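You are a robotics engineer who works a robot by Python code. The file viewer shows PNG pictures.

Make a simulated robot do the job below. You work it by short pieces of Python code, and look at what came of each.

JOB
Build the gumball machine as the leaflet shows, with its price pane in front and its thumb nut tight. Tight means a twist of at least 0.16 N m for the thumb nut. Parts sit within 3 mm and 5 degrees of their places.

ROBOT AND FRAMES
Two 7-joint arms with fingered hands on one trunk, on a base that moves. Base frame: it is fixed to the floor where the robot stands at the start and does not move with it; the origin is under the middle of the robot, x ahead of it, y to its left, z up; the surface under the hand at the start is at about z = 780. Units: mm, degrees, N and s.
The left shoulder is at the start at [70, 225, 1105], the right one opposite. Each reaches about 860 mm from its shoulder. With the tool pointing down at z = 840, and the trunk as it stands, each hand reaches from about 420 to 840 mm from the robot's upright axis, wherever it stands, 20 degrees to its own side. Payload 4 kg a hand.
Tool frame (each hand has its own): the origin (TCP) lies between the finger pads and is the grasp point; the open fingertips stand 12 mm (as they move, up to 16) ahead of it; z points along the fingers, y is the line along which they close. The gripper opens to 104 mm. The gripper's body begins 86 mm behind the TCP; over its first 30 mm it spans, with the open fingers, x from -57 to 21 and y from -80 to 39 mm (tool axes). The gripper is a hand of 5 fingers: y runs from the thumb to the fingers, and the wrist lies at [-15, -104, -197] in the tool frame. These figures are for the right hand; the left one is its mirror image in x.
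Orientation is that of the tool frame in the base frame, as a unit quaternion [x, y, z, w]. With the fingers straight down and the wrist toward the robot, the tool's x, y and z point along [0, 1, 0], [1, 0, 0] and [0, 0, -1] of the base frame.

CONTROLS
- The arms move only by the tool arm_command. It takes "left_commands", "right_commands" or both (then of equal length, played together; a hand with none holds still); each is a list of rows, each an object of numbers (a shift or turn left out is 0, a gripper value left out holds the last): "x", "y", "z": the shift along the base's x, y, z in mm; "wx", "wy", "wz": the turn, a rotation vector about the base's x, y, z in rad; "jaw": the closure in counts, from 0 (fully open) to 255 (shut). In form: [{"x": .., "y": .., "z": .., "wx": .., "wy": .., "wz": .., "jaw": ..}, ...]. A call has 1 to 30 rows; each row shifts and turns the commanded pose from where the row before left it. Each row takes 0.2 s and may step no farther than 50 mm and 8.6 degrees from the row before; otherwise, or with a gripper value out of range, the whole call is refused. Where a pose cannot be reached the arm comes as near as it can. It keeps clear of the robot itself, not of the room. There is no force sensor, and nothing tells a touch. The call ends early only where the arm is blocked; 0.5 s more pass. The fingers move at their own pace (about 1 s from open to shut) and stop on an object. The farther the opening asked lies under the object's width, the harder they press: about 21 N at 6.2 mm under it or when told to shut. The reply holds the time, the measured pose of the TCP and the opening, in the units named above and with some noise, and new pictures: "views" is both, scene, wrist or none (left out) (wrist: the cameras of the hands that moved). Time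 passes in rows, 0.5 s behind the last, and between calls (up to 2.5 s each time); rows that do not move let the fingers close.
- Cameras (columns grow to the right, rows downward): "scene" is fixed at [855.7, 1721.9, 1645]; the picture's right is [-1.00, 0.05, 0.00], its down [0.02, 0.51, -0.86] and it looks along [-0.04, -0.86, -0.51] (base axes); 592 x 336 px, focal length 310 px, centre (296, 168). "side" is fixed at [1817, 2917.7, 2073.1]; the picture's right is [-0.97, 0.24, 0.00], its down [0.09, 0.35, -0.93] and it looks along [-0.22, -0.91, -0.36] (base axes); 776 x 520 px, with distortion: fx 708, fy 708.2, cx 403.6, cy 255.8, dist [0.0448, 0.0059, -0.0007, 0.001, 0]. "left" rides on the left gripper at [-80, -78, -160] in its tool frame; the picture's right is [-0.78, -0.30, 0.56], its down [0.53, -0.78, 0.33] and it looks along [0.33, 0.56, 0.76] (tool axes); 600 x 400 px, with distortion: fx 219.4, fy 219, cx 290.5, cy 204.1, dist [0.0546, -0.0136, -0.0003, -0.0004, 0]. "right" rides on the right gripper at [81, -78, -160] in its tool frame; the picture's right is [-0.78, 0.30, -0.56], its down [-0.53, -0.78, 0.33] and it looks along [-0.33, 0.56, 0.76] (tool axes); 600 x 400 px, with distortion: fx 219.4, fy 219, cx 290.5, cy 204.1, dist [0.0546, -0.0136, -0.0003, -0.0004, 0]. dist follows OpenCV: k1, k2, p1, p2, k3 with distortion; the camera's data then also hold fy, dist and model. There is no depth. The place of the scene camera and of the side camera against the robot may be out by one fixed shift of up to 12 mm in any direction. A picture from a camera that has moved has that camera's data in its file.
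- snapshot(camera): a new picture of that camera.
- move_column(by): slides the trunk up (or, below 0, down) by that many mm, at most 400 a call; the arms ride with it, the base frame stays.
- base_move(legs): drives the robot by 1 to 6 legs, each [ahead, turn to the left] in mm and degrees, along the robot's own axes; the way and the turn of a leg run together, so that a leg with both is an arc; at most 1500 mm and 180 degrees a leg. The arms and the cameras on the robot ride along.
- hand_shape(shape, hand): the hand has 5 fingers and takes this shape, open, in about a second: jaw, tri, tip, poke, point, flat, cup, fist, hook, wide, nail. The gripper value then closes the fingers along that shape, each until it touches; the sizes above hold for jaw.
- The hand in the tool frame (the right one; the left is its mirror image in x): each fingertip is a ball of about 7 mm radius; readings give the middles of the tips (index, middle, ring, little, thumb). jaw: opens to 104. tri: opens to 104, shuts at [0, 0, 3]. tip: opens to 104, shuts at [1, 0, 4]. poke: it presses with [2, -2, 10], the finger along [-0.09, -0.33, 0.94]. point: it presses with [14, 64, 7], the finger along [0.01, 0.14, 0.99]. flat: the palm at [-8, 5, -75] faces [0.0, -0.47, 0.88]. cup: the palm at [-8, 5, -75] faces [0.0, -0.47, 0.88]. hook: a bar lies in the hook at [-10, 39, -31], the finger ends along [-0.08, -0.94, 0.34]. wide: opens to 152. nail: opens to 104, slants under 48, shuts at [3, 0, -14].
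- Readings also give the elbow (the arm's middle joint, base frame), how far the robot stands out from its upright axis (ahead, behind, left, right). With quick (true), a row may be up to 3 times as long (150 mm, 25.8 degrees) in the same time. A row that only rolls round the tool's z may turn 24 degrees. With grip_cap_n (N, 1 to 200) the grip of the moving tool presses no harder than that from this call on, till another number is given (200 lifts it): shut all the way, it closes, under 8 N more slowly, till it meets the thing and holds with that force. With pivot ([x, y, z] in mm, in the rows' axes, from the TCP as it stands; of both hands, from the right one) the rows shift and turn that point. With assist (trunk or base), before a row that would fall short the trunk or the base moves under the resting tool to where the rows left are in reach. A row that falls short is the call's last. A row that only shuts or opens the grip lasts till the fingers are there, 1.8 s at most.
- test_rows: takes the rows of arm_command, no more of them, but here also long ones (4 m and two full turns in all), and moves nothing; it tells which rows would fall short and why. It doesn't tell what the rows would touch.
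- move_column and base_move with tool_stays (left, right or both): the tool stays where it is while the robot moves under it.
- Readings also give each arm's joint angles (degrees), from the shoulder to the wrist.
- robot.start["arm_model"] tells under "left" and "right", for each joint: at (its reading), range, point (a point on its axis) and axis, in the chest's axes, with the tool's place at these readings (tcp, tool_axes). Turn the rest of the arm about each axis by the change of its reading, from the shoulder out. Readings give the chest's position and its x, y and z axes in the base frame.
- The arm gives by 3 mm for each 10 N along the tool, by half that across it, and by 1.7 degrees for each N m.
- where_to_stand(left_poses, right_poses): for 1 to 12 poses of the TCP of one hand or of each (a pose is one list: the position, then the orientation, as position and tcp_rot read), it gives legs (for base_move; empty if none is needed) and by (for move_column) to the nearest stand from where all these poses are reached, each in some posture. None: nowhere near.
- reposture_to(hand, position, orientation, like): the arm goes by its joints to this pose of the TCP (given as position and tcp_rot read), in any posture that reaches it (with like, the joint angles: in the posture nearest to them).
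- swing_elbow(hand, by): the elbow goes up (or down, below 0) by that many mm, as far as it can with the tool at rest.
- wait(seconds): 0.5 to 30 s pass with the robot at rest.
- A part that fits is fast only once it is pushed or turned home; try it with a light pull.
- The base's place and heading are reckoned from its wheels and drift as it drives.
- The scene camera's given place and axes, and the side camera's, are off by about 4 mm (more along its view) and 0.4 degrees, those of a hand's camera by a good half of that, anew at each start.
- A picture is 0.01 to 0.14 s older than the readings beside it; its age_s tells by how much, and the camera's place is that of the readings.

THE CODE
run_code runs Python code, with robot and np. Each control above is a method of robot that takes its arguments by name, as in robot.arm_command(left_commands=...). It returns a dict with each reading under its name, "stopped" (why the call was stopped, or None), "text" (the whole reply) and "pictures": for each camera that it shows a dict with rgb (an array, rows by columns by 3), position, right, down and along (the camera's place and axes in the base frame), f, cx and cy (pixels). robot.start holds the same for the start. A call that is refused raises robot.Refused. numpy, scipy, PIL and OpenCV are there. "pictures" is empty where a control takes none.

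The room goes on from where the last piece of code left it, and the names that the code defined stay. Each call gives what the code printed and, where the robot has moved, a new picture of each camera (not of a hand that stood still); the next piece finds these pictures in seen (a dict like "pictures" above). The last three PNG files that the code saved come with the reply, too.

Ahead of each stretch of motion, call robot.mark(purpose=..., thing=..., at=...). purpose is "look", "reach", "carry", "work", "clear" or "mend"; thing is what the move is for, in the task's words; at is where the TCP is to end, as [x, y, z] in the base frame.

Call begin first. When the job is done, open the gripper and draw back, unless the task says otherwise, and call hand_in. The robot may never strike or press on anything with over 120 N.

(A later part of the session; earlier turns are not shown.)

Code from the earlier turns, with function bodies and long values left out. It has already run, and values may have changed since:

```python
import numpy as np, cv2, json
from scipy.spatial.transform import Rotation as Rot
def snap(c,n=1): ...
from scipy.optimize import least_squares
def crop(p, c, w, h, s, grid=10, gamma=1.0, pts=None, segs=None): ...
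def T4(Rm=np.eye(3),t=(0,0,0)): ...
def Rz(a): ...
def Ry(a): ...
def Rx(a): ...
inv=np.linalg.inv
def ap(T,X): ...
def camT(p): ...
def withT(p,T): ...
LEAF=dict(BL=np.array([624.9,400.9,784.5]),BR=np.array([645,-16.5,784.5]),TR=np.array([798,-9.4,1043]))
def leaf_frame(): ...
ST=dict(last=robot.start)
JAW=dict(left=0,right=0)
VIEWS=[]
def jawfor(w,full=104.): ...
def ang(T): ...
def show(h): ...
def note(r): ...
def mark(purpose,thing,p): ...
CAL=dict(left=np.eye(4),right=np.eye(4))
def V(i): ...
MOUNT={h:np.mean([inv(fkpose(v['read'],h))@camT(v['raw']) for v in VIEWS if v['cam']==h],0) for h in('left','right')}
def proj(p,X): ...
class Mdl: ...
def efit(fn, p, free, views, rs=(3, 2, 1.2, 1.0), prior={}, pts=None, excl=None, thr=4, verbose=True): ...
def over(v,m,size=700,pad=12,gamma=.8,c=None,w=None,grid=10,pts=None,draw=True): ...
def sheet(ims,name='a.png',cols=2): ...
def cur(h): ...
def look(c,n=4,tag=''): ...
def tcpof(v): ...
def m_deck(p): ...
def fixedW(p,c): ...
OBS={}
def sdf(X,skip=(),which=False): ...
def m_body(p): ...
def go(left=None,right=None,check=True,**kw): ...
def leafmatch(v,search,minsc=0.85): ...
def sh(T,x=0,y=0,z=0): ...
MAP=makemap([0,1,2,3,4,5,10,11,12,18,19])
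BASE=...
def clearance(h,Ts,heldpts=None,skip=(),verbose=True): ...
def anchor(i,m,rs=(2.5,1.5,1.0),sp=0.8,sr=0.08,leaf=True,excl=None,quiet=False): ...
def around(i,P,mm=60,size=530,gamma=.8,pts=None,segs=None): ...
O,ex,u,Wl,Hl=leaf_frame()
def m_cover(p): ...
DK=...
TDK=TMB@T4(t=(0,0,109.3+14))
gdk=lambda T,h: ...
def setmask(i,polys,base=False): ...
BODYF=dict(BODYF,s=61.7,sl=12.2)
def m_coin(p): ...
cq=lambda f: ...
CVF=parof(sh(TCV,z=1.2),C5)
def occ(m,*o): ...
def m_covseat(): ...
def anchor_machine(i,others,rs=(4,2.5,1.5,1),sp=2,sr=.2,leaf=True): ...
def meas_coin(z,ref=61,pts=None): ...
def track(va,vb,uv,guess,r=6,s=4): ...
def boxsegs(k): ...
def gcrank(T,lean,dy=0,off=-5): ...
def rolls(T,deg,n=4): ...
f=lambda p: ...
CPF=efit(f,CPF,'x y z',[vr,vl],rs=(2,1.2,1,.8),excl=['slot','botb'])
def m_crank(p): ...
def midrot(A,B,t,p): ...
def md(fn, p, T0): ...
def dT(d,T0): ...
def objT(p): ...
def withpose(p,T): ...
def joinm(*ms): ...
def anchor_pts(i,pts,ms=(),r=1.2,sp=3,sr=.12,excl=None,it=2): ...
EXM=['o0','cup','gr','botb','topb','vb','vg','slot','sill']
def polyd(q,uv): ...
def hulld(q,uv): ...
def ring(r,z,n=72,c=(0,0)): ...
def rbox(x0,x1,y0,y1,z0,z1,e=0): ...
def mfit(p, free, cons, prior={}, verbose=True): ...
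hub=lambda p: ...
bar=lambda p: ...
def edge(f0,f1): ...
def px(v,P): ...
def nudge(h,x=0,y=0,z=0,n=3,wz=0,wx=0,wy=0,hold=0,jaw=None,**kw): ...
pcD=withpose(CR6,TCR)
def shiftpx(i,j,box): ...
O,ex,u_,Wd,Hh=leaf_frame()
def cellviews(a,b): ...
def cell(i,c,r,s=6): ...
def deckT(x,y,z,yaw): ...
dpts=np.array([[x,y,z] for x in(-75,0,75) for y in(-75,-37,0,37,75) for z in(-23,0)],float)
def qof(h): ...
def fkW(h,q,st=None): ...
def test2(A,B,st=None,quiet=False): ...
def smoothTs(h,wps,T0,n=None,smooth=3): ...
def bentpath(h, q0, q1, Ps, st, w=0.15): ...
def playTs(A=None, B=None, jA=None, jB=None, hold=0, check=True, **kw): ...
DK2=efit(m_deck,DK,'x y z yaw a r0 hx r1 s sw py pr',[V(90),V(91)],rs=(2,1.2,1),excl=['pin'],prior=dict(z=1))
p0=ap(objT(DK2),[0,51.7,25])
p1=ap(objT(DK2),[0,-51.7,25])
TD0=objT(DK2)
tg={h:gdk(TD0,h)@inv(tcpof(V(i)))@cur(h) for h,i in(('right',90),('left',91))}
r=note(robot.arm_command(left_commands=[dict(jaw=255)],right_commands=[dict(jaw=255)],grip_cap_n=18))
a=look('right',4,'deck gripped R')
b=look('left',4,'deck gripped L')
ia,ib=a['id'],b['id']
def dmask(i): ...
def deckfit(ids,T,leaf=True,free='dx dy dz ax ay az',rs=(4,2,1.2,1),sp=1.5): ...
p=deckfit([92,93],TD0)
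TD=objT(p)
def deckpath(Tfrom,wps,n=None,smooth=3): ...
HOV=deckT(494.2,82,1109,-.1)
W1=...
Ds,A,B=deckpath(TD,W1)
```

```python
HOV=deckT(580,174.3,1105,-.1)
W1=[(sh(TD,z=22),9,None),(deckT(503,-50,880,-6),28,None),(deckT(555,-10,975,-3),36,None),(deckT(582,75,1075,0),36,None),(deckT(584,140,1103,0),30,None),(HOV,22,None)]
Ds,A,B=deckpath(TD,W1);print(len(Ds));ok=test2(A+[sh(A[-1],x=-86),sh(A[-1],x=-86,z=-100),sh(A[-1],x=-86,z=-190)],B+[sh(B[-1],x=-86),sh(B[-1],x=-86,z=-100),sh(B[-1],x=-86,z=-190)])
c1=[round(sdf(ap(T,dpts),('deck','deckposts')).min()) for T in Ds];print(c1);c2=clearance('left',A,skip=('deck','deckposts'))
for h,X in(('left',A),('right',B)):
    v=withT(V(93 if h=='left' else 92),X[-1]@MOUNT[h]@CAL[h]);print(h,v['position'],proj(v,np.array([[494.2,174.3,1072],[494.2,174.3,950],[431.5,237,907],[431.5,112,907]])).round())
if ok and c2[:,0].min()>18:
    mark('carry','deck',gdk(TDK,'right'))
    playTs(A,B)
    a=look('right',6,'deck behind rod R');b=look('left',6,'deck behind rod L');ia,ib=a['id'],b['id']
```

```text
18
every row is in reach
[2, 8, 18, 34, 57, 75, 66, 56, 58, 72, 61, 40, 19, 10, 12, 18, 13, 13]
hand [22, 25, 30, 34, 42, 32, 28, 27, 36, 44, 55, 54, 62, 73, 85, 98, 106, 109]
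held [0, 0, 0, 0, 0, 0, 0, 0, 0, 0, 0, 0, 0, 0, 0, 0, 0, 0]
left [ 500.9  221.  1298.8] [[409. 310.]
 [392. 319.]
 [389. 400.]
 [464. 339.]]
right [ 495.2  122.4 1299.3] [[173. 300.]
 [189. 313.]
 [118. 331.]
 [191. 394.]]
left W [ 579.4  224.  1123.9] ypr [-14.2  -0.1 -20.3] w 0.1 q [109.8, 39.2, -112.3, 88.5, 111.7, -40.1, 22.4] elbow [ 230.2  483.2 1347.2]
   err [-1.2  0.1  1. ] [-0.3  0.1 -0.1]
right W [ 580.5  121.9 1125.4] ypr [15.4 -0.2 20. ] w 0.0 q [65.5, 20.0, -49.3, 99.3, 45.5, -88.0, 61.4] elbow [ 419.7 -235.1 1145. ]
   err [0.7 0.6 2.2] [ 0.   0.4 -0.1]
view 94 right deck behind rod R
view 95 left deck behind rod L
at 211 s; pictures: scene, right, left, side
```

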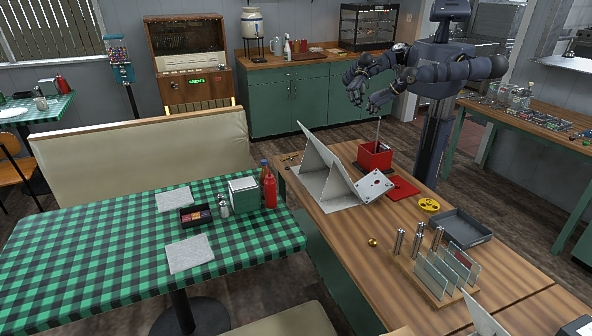

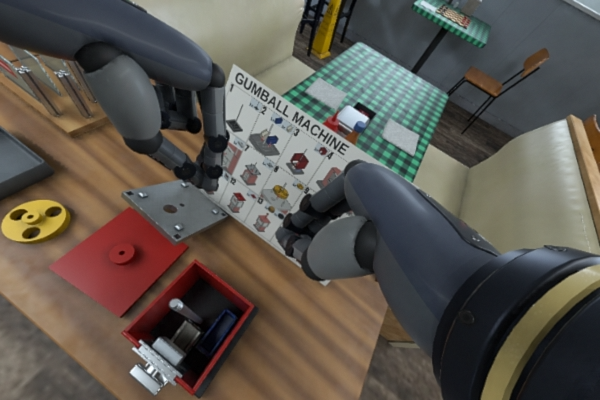

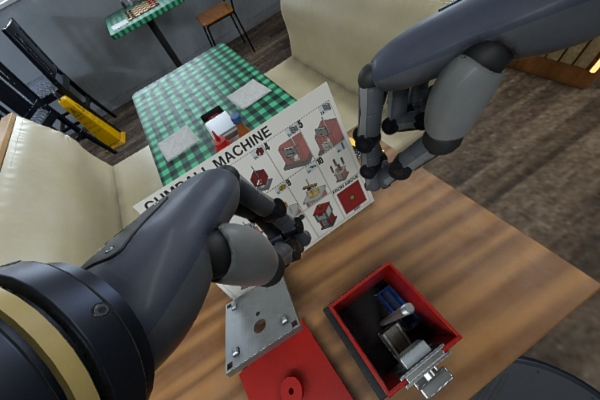

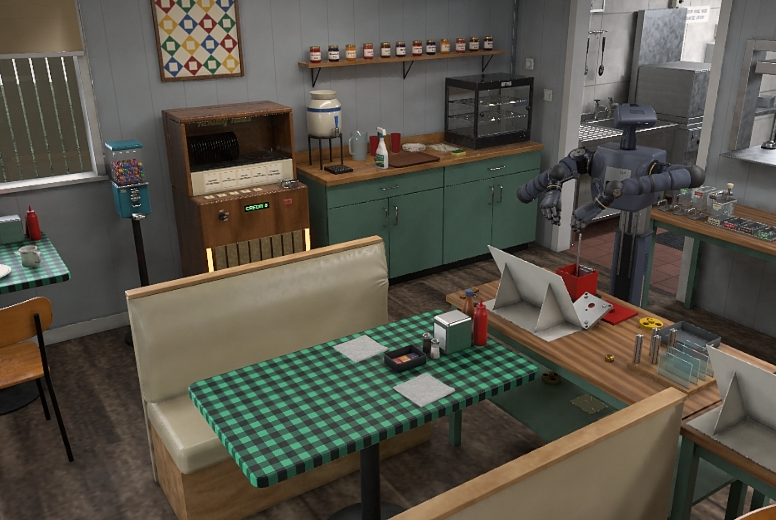

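```python
print(ST['last']['left_fingertips'],ST['last']['right_fingertips']);print(ST['last']['text'][:1500])
v4,v5=V(94),V(95)
sheet([crop(v4,(175,215),160,160,5,grid=20,gamma=.8),crop(v5,(270,325),160,160,5,grid=20,gamma=.8)],'a.png')
S1=fixedW(snap('scene',4),'S');D1=fixedW(snap('side',4),'D')
sheet([crop(S1,(360,175),160,120,5,grid=20,gamma=.8),crop(D1,(560,295),200,150,4,grid=20,gamma=.8)],'b.png')
```

```text
[[-8.3, 3.9, 4.0], [9.5, -2.8, 0.2], [24.3, -4.0, -66.2], [37.3, -6.0, -71.3], [-2.0, 0.7, -0.5]] [[6.3, 4.3, 4.5], [-10.0, 0.4, 0.6], [-25.3, -5.5, -65.8], [-37.2, -5.3, -69.3], [0.4, 0.9, -0.3]]
time_s: 210.3
left_position: [469.7, 406.4, 1123.4]
left_tcp_rot: [0.659, 0.731, -0.119, 0.131]
left_gripper_width: 0.1
left_shape: tri
left_fingertips: [[-8.3, 3.9, 4.0], [9.5, -2.8, 0.2], [24.3, -4.0, -66.2], [37.3, -6.0, -71.3], [-2.0, 0.7, -0.5]]
left_joint angles: [109.8, 39.2, -112.3, 88.5, 111.7, -40.1, 22.4]
left_elbow: [52.7, 528.7, 1347.2]
right_position: [505.6, 311.0, 1124.8]
right_tcp_rot: [0.45, 0.876, 0.077, -0.156]
right_gripper_width: 0.0
right_shape: tri
right_fingertips: [[6.3, 4.3, 4.5], [-10.0, 0.4, 0.6], [-25.3, -5.5, -65.8], [-37.2, -5.3, -69.3], [0.4, 0.9, -0.3]]
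right_joint angles: [65.5, 20.0, -49.3, 99.3, 45.5, -88.0, 61.4]
right_elbow: [477.9, -80.5, 1145.0]
left joints allow a turn about the tool's z of: [90.0, -140.0]
right joints allow a turn about the tool's z of: [130.0, -150.0]
trunk travel left (down, up): [-758.0, 182.0]
robot x, y, heading: [2.2, 0.7, 32.3]
stands out: [675.0, 270.0, 497.0, 398.0]
chest position: [3.4, -0.6, 1262.2]
chest axes: [[0.8459, 0.5334, -0.0003], [-0.5334, 0.8459, 0.0], [0.0002, 0.0001, 1.0]]
at 211 s; pictures: a.png, b.png
```

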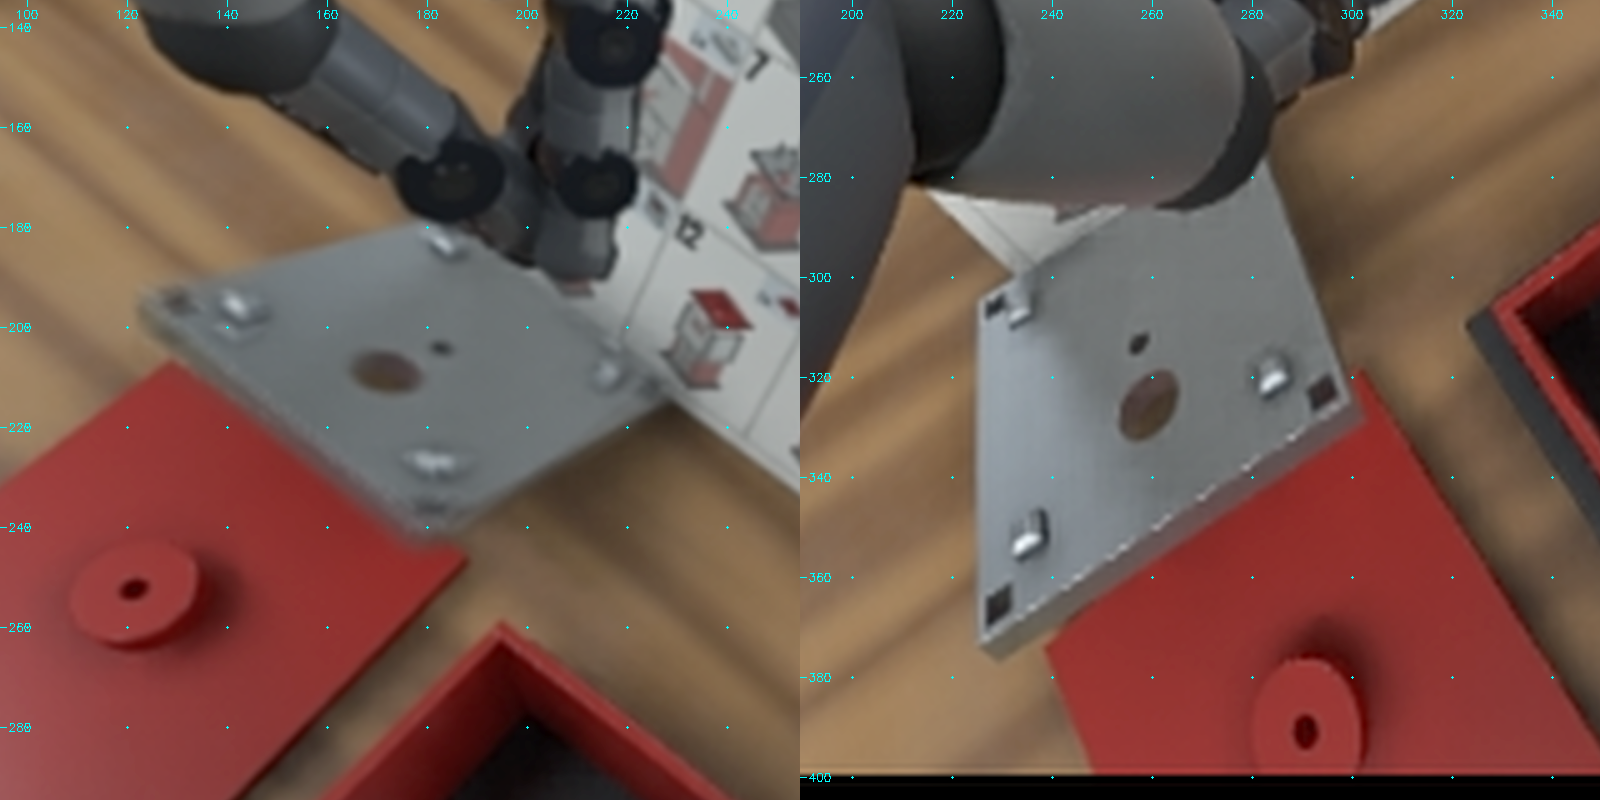

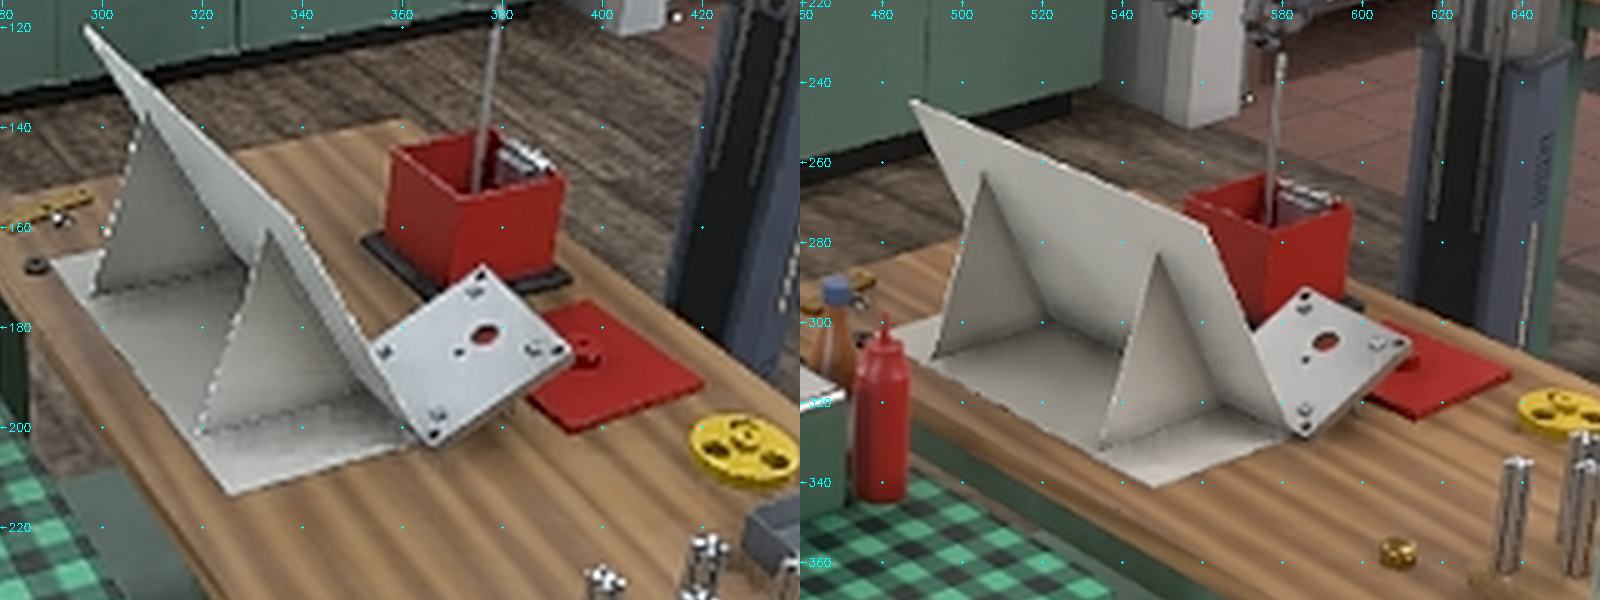

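```python
a=look('right',6,'after drop R');b=look('left',6,'after drop L');ia,ib=a['id'],b['id']
for i in(ia,ib):dmask(i)
mm=joinm(m_coin(CPF),m_crank(pcD),m_body(BODYF))
sheet([crop(V(ia),(175,215),160,160,5,grid=20,gamma=.8),crop(V(ib),(270,325),160,160,5,grid=20,gamma=.8),over(V(ia),mm,size=800,pad=20),over(V(ib),mm,size=800,pad=20)],'a.png')
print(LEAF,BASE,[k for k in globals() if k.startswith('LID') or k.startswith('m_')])
```

```text
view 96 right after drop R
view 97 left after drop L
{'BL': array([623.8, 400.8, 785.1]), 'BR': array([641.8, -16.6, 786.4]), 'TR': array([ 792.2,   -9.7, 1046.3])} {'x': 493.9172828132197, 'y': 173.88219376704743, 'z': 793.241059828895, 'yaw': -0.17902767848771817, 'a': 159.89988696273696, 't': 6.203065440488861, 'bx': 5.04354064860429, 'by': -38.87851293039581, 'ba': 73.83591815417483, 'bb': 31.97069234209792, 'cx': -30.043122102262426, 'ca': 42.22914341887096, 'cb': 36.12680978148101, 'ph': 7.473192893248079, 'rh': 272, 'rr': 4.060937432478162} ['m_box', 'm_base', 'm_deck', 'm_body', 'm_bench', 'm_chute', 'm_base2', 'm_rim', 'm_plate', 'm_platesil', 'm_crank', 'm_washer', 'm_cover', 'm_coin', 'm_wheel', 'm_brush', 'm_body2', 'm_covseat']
at 211 s; pictures: a.png
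```

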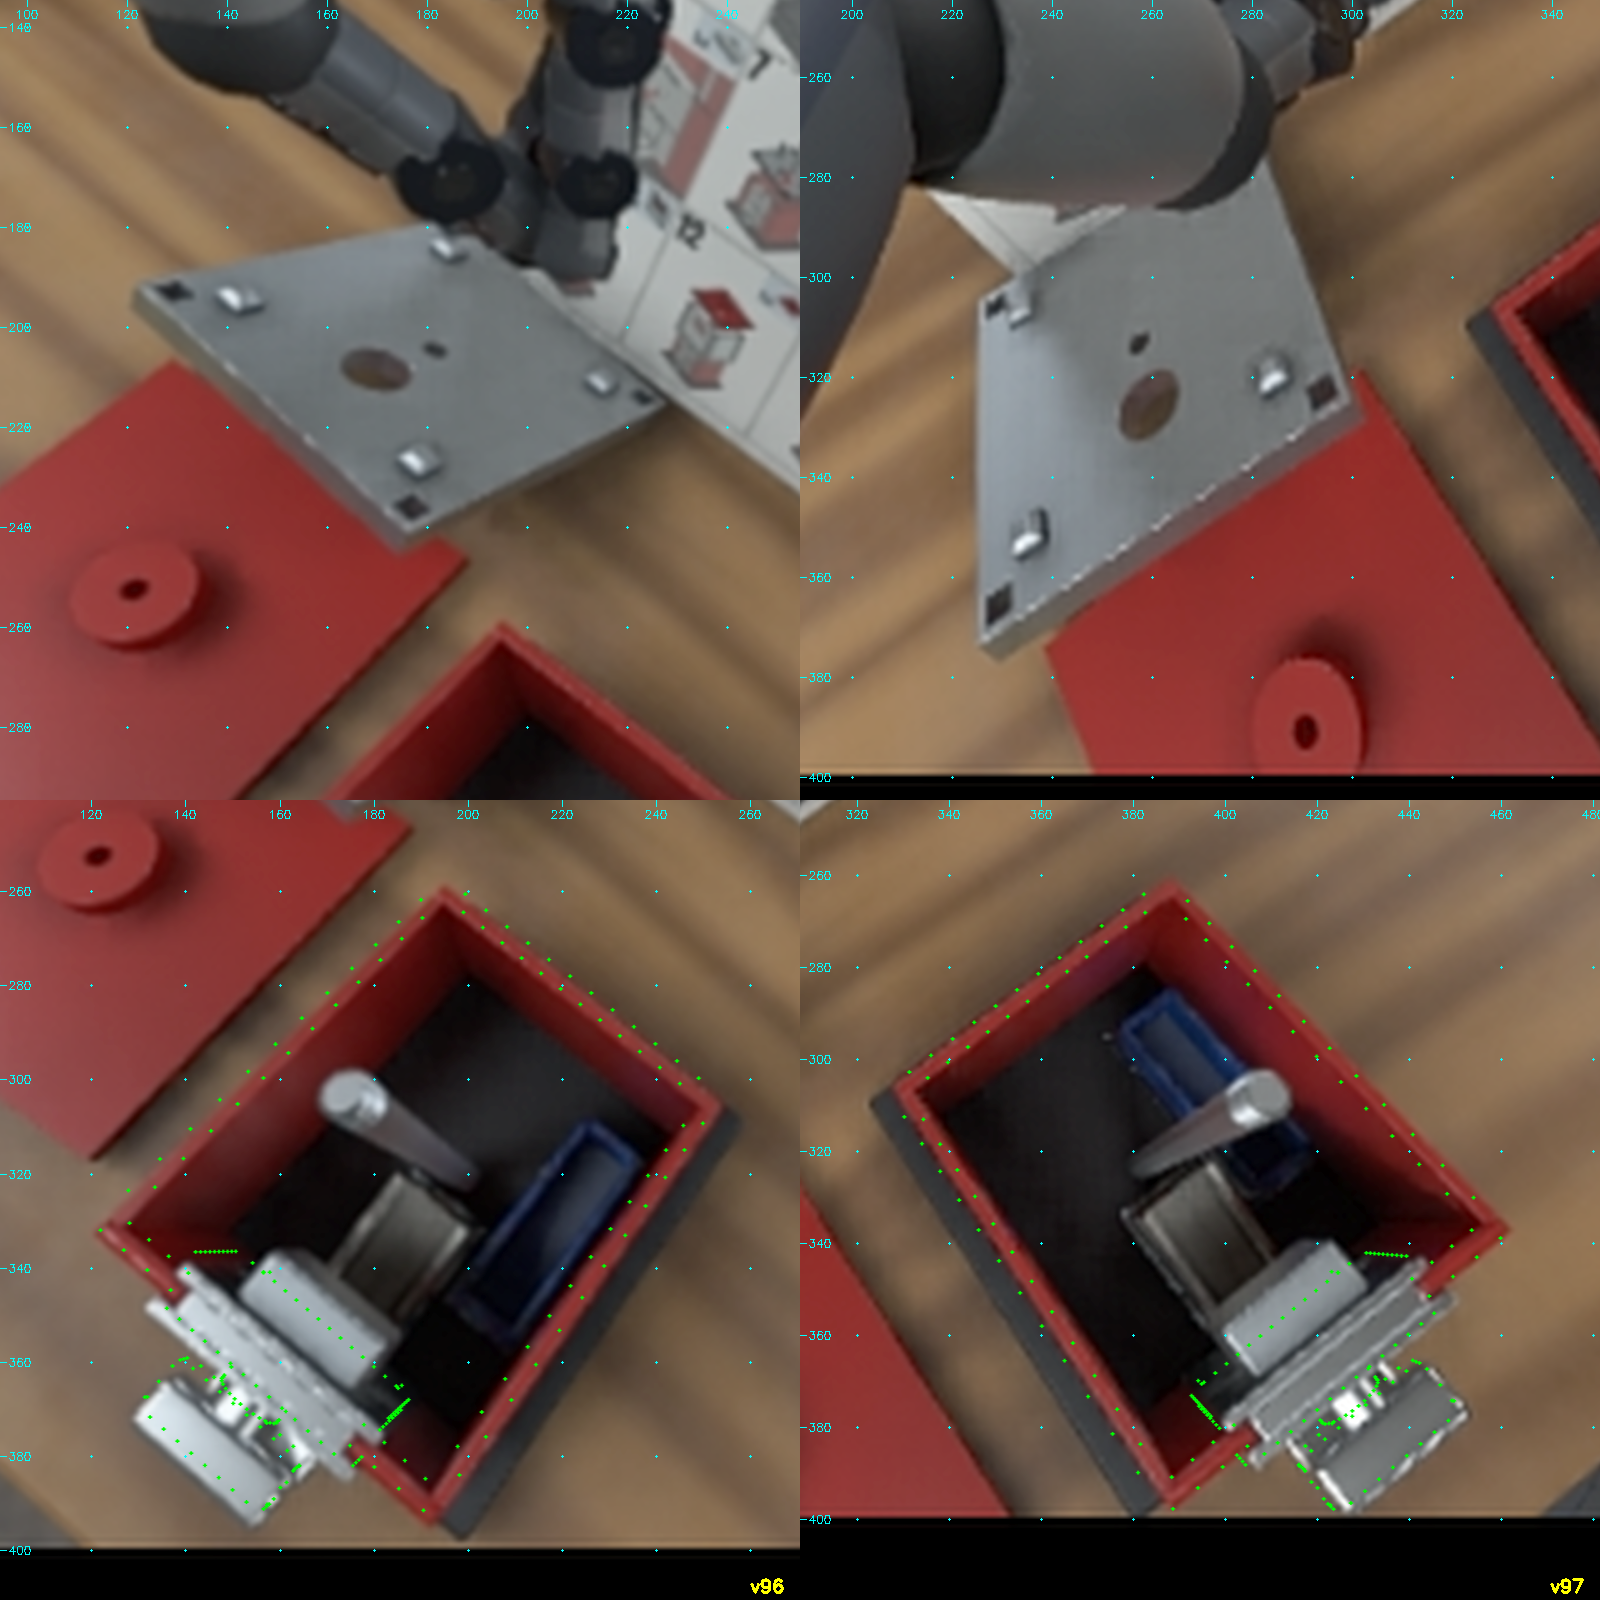

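```python
for i in(96,97):
    anchor(i,[occ(m_body(BODYF),m_cover(CVF),m_coin(CPF))],rs=(4,2.5,1.5,1),sp=2,sr=.08,excl=EXM+['vert'],leaf=False)
LEAF0={k:v.copy() for k,v in LEAF.items()};MAP0=[(X.copy(),r) for X,r in MAP]
TL=LEAF['BL']+LEAF['TR']-LEAF['BR']
obs=[(96,TL,(234,65)),(97,LEAF['TR'],(327,82)),(97,LEAF['BR'],(375,205)),(97,TL,(135,206))]
CL=(LEAF['BL']+LEAF['BR'])/2*[1,1,0]+[110,0,0]
def planar(x,C=None): C=T4(t=CL if C is None else C);return C@T4(Rz(x[2]),(x[0],x[1],0))@inv(C)
so=least_squares(lambda x:np.concatenate([px(V(i),ap(planar(x),P))-uv for i,P,uv in obs]),np.zeros(3));print(so.x,so.fun.round(1))
def leafreg(ids,x0,searches=(12,5,3)):
    x=np.array(x0,float)
    for se in searches:
        M=planar(x);ms=[leafmatch(withT(V(i),inv(M)@camT(V(i))),se) for i in ids]
        so=least_squares(lambda x:np.concatenate([(proj(V(i),ap(planar(x),X))-uv).ravel() for i,(X,uv) in zip(ids,ms) if len(X)]),x,loss='cauchy',f_scale=.5);x=so.x
        print(x.round(2),[len(m[0]) for m in ms],np.median(np.abs(so.fun)).round(2))
    return x
XL=leafreg([96,97],so.x);ML=planar(XL)
for k in LEAF0:print(k,LEAF0[k],ap(ML,LEAF0[k]),np.linalg.norm(ap(ML,LEAF0[k])-LEAF0[k]).round(1))
print({k:(inv(OBS[k][0])[:3,3],OBS[k][1]) for k in('foot','leaflet','lid','gus0','gus1')})
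```

```text
anchor 96 n [85] 0 shift W [1.55, 2.01, -1.02] rot [0.04, -0.02, -0.05] med 0.11
anchor 97 n [86] 0 shift W [0.58, 2.03, 0.86] rot [-0.02, -0.02, -0.05] med 0.11
[65.   8.5 -3.4] [-0.3 -1.   1.8 -0.2  0.9 -2.  -2.3 -0.2]
[70.1  7.7 -2.2] [297, 226] 0.14
[70.1  7.7 -2.2] [291, 217] 0.14
[70.1  7.7 -2.2] [290, 216] 0.14
BL [623.8 400.8 785.1] [702.  413.  785.1] 79.2
BR [641.8 -16.6 786.4] [703.9  -4.9 786.4] 63.2
TR [ 792.2   -9.7 1046.3] [ 854.5   -3.7 1046.3] 62.5
{'foot': (array([725., 200., 783.]), array([100., 210.,   4.])), 'leaflet': (array([707.4, 195.7, 916.1]), array([208.9, 150.2,   3. ])), 'lid': (array([502., 366., 795.]), array([80., 80., 15.])), 'gus0': (array([773.8, 333.8, 887.4]), array([ 15. ,   5. , 101.8])), 'gus1': (array([780. ,  80. , 885.1]), array([ 15. ,   5. , 102.3]))}
at 211 s; pictures: none, as the robot has not moved
```

```python
def setleaf(M):
    global O,ex,u,u_
    for k in LEAF0: LEAF[k]=ap(M,LEAF0[k])
    MAP[:]=[(ap(M,X),r) for X,r in MAP0]
    for k in('foot','leaflet','gus0','gus1'): OBS[k]=(OBS0[k][0]@inv(M),OBS0[k][1])
    O,ex,u,_,_=leaf_frame();u_=u
OBS0={k:OBS[k] for k in OBS};setleaf(ML)
v6,v7=V(96),V(97)
pd=withpose(DK2,T4(Ry(28)@Rx(180),(640,365,830)))
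cons=[(v6,'pt',lambda p:[[-75,-75,-p['t']],[-75,75,-p['t']],[75,75,-p['t']],[-29,0,-p['t']],[0,0,-p['t']],[-66,-66,-p['t']],[-66,66,-p['t']]],[(121.5,191.5),(177,241),(228.5,215.5),(170,208.5),(181.7,204.5),(129,192.7),(176.3,236)],.6),
(v7,'pt',lambda p:[[-75,-75,-p['t']],[-75,75,-p['t']],[75,-75,-p['t']],[-29,0,-p['t']],[0,0,-p['t']],[-66,-66,-p['t']],[-66,66,-p['t']],[-75,-75,0],[-75,75,0]],[(225,372),(299.5,324.5),(225,303.5),(259.3,325.5),(257.3,313.3),(229.3,365.8),(294.3,323),(229,377),(303,328.5)],.6)]
pd=mfit(pd,'dx dy dz ax ay az t',cons,prior=dict(t=2));TDU=objT(pd);print(TDU.round(2))
for nm,P in dict(A=[-75,-75,0],B=[-75,75,0],C=[75,75,0],D=[75,-75,0],Ab=[-75,-75,-14],Cb=[75,75,-14],Db=[75,-75,-14],pinL=[0,-52,42],pinR=[0,52,42]).items():print(nm,ap(TDU,P))
def m_deck2(p):
    m=Mdl();m.T=objT(p);a=p['a']/2;t=p['t']
    m.box(-a,a,-a,a,-t,0,14,0)
    for z in(0,-t):
        m.circ((0,0,z),p['r0'],12,tag='hole');m.circ((p['hx'],0,z),p['r1'],24,tag='big')
        s,w=p['s'],p['sw']/2
        for i in(-1,1):
            for j in(-1,1):m.rect(i*s-w,i*s+w,j*s-w,j*s+w,z,3,tag='sock')
    for i in(-1,1):
        m.sil((0,i*p['py'],3),(0,i*p['py'],p['ph']),p['pr'],5,'post');m.cyl(0,i*p['py'],p['pr'],0,p['ph'])
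        m.sil((0,i*p['py'],p['ph']+1),(0,i*p['py'],p['ph']+12),2.5,3,'pin')
    return m.fin()
for i in(96,97):dmask(i)
pd=efit(m_deck2,pd,'dx dy dz ax ay az t',[v6,v7],rs=(1.5,1),excl=['pin','post']);TDU=objT(pd);print(TDU.round(3),np.degrees(np.arccos(-TDU[2,2])))
for nm,P in dict(A=[-75,-75,0],B=[-75,75,0],C=[75,75,0],D=[75,-75,0],pinL=[0,-52,42],pinR=[0,52,42]).items():print(nm,ap(TDU,P))
sheet([over(V(96),m_deck2(pd)),over(V(97),m_deck2(pd)),over(S1,m_deck2(pd),pad=25),over(D1,m_deck2(pd),pad=25)])
```

```text
dx=-9.12(0.79) dy=1.23(1.11) dz=-10.50(2.50) ax=-0.41(0.68) ay=1.37(0.65) az=-4.58(0.27) t=13.00(1.11)
  res [0.1, -0.7, -1.2, 0.4, 0.4, -0.6, 0.3, -0.0, 0.3, 0.2, 1.1, 0.3, 1.3, 0.2, -0.6, 3.3, 0.6, 0.2, 0.3, 1.5, -0.1, -0.2, 0.0, -0.6, -0.1, -0.7, -0.5, 0.0, 0.0, 0.4, -0.0, 0.1, -0.5]
[[  0.9  -0.1  -0.5 630.9]
 [ -0.1  -1.    0.  366.2]
 [ -0.5   0.   -0.9 819.5]
 [  0.    0.    0.    1. ]]
A [571.7 446.5 855.7]
B [559.8 296.9 856.8]
C [690.  286.  783.3]
D [702.  435.5 782.2]
Ab [578.6 446.  867.9]
Cb [696.9 285.5 795.5]
Db [708.8 435.1 794.4]
pinL [614.5 419.4 782.5]
pinR [606.2 315.8 783.3]
dx=-9.76(0.20) dy=0.73(0.29) dz=-8.56(0.73) ax=-0.60(0.16) ay=1.43(0.14) az=-4.46(0.08) t=12.68(0.24)
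   n/medres: [(96, 137, 0.19), (97, 127, 0.11)]
[[  0.9  -0.1  -0.5 630.2]
 [ -0.1  -1.    0.  365.7]
 [ -0.5   0.   -0.9 821.4]
 [  0.    0.    0.    1. ]] 29.431855003606795
A [570.9 445.9 857.5]
B [559.3 296.4 859.1]
C [689.5 285.5 785.4]
D [701.1 435.1 783.8]
pinL [613.7 418.8 784.3]
pinR [605.6 315.1 785.4]
at 211 s; pictures: a.png
```

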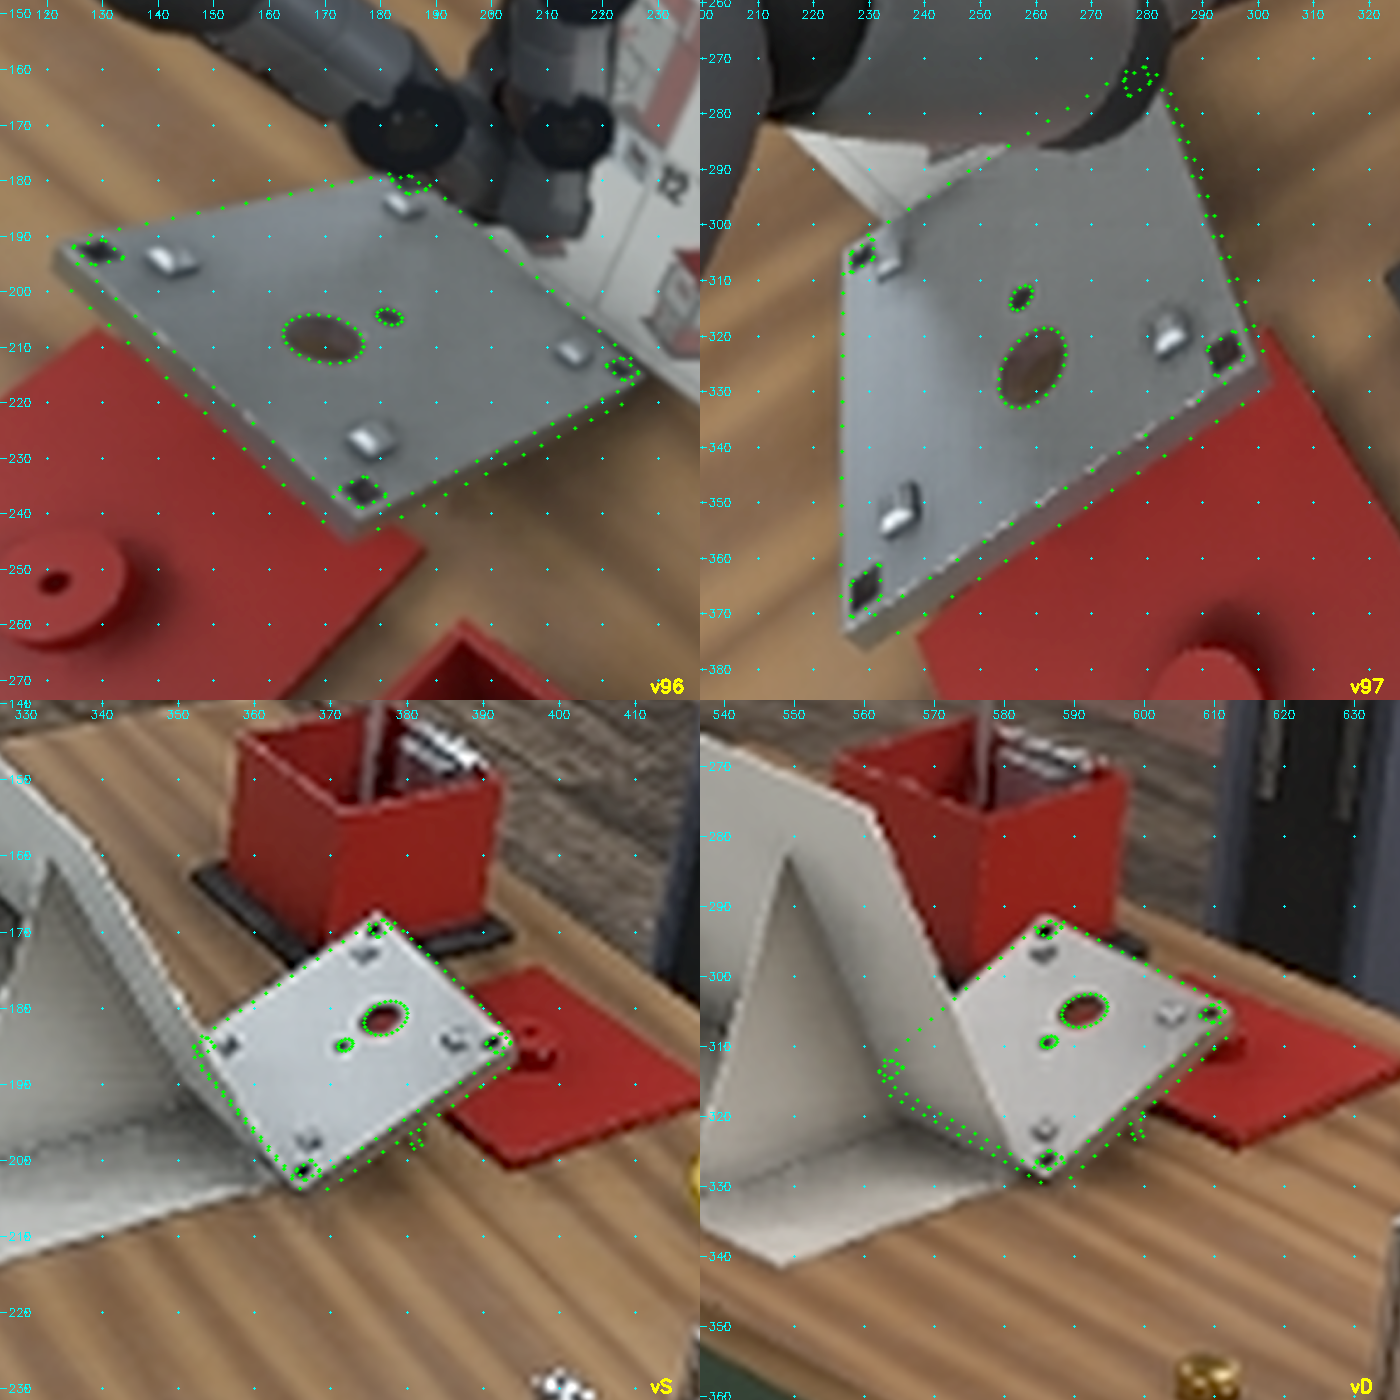

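```python
sheet([cv2.resize(V(i)['rgb'],None,fx=1.3,fy=1.3) for i in(37,38,39,41)])
for i in(37,38,39):
    r=VIEWS[i]['read'];print(i,r['left_shape'],r['left_gripper_width'],r['left_fingertips'],ang(tcpof(V(i))),tcpof(V(i))[:3,3])
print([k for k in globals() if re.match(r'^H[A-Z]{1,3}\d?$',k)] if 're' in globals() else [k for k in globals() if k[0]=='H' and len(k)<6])
m=robot.start['arm_model'];print({h:[(j['range']) for j in m[h]['joints']] if 'joints' in m[h] else m[h] for h in m} if isinstance(m['left'],dict) else m)
```

```text
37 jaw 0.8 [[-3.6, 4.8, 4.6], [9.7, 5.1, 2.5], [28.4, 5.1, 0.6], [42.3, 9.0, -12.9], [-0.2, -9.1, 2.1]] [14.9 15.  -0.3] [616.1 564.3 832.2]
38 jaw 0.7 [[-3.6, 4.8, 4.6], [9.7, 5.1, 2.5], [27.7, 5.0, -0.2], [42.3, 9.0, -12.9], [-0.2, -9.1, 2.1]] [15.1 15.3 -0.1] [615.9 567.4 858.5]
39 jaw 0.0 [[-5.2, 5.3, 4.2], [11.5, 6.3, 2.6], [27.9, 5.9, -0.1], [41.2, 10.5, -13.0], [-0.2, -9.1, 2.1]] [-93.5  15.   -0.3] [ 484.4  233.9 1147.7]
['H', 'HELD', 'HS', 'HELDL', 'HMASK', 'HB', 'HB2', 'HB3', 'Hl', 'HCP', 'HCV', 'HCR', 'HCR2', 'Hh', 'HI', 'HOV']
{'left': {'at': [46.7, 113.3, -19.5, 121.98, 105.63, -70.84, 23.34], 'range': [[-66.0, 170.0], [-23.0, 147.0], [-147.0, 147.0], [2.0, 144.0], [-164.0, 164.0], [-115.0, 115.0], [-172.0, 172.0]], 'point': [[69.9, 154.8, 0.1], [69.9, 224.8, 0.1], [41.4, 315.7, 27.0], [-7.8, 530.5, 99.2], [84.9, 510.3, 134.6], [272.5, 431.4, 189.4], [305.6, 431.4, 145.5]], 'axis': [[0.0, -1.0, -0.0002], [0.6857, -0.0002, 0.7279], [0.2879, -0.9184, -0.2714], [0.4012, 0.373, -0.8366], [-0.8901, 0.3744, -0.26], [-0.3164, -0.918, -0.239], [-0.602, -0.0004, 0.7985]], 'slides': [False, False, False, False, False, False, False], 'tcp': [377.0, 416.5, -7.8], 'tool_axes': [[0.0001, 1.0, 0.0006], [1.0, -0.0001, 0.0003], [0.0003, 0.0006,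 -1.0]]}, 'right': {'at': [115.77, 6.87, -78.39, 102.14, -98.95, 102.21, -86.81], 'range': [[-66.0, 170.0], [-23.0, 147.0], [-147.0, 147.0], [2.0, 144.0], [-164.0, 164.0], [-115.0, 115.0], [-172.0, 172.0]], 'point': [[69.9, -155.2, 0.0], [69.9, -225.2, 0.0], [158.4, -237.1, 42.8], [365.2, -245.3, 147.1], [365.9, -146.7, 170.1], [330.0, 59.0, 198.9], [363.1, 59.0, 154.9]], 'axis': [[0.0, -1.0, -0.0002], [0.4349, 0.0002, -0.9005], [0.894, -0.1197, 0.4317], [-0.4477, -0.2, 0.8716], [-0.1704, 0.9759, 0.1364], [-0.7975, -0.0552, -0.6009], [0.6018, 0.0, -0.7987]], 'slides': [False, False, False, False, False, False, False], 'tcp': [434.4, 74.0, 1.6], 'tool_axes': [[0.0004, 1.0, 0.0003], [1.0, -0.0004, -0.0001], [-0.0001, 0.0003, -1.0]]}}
at 211 s; pictures: a.png
```

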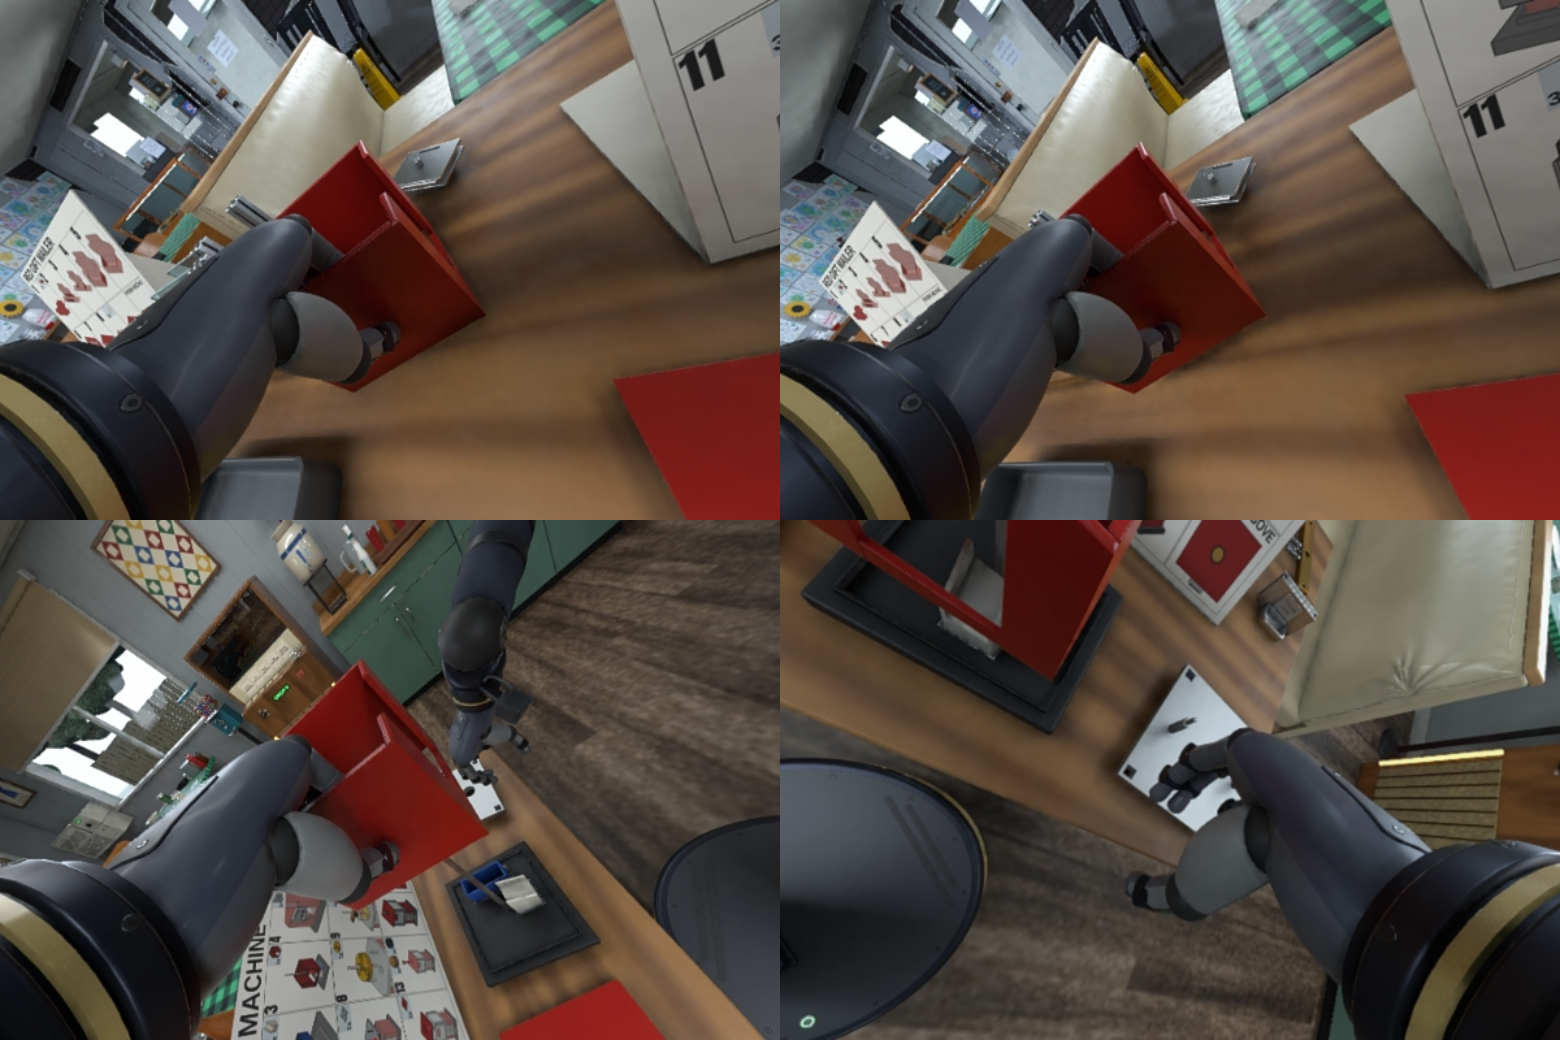

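```python
# thickness from the side faces
pdt=mfit(dict(pd),'t',[(v7,'pt',lambda p:[[-75,-75,-pd['t']+p['t']],[-75,75,-pd['t']+p['t']]],[(229,377),(303,328.5)],.6)]) if False else None
Tb=TDU@T4(t=(0,0,-pd['t']))
sheet([around(v,ap(Tb,P),22,pts=ap(Tb,np.array(P)+np.array([[0,0,z] for z in(0,5,10,15)]))) for v,P in((v7,[-75,-75,0]),(v7,[-75,75,0]),(v6,[-75,75,0]),(v6,[-75,-75,0]),(v7,[-53,-53,0]),(v7,[-53,53,0]))],cols=3)
```

```text
at 211 s; pictures: a.png
```

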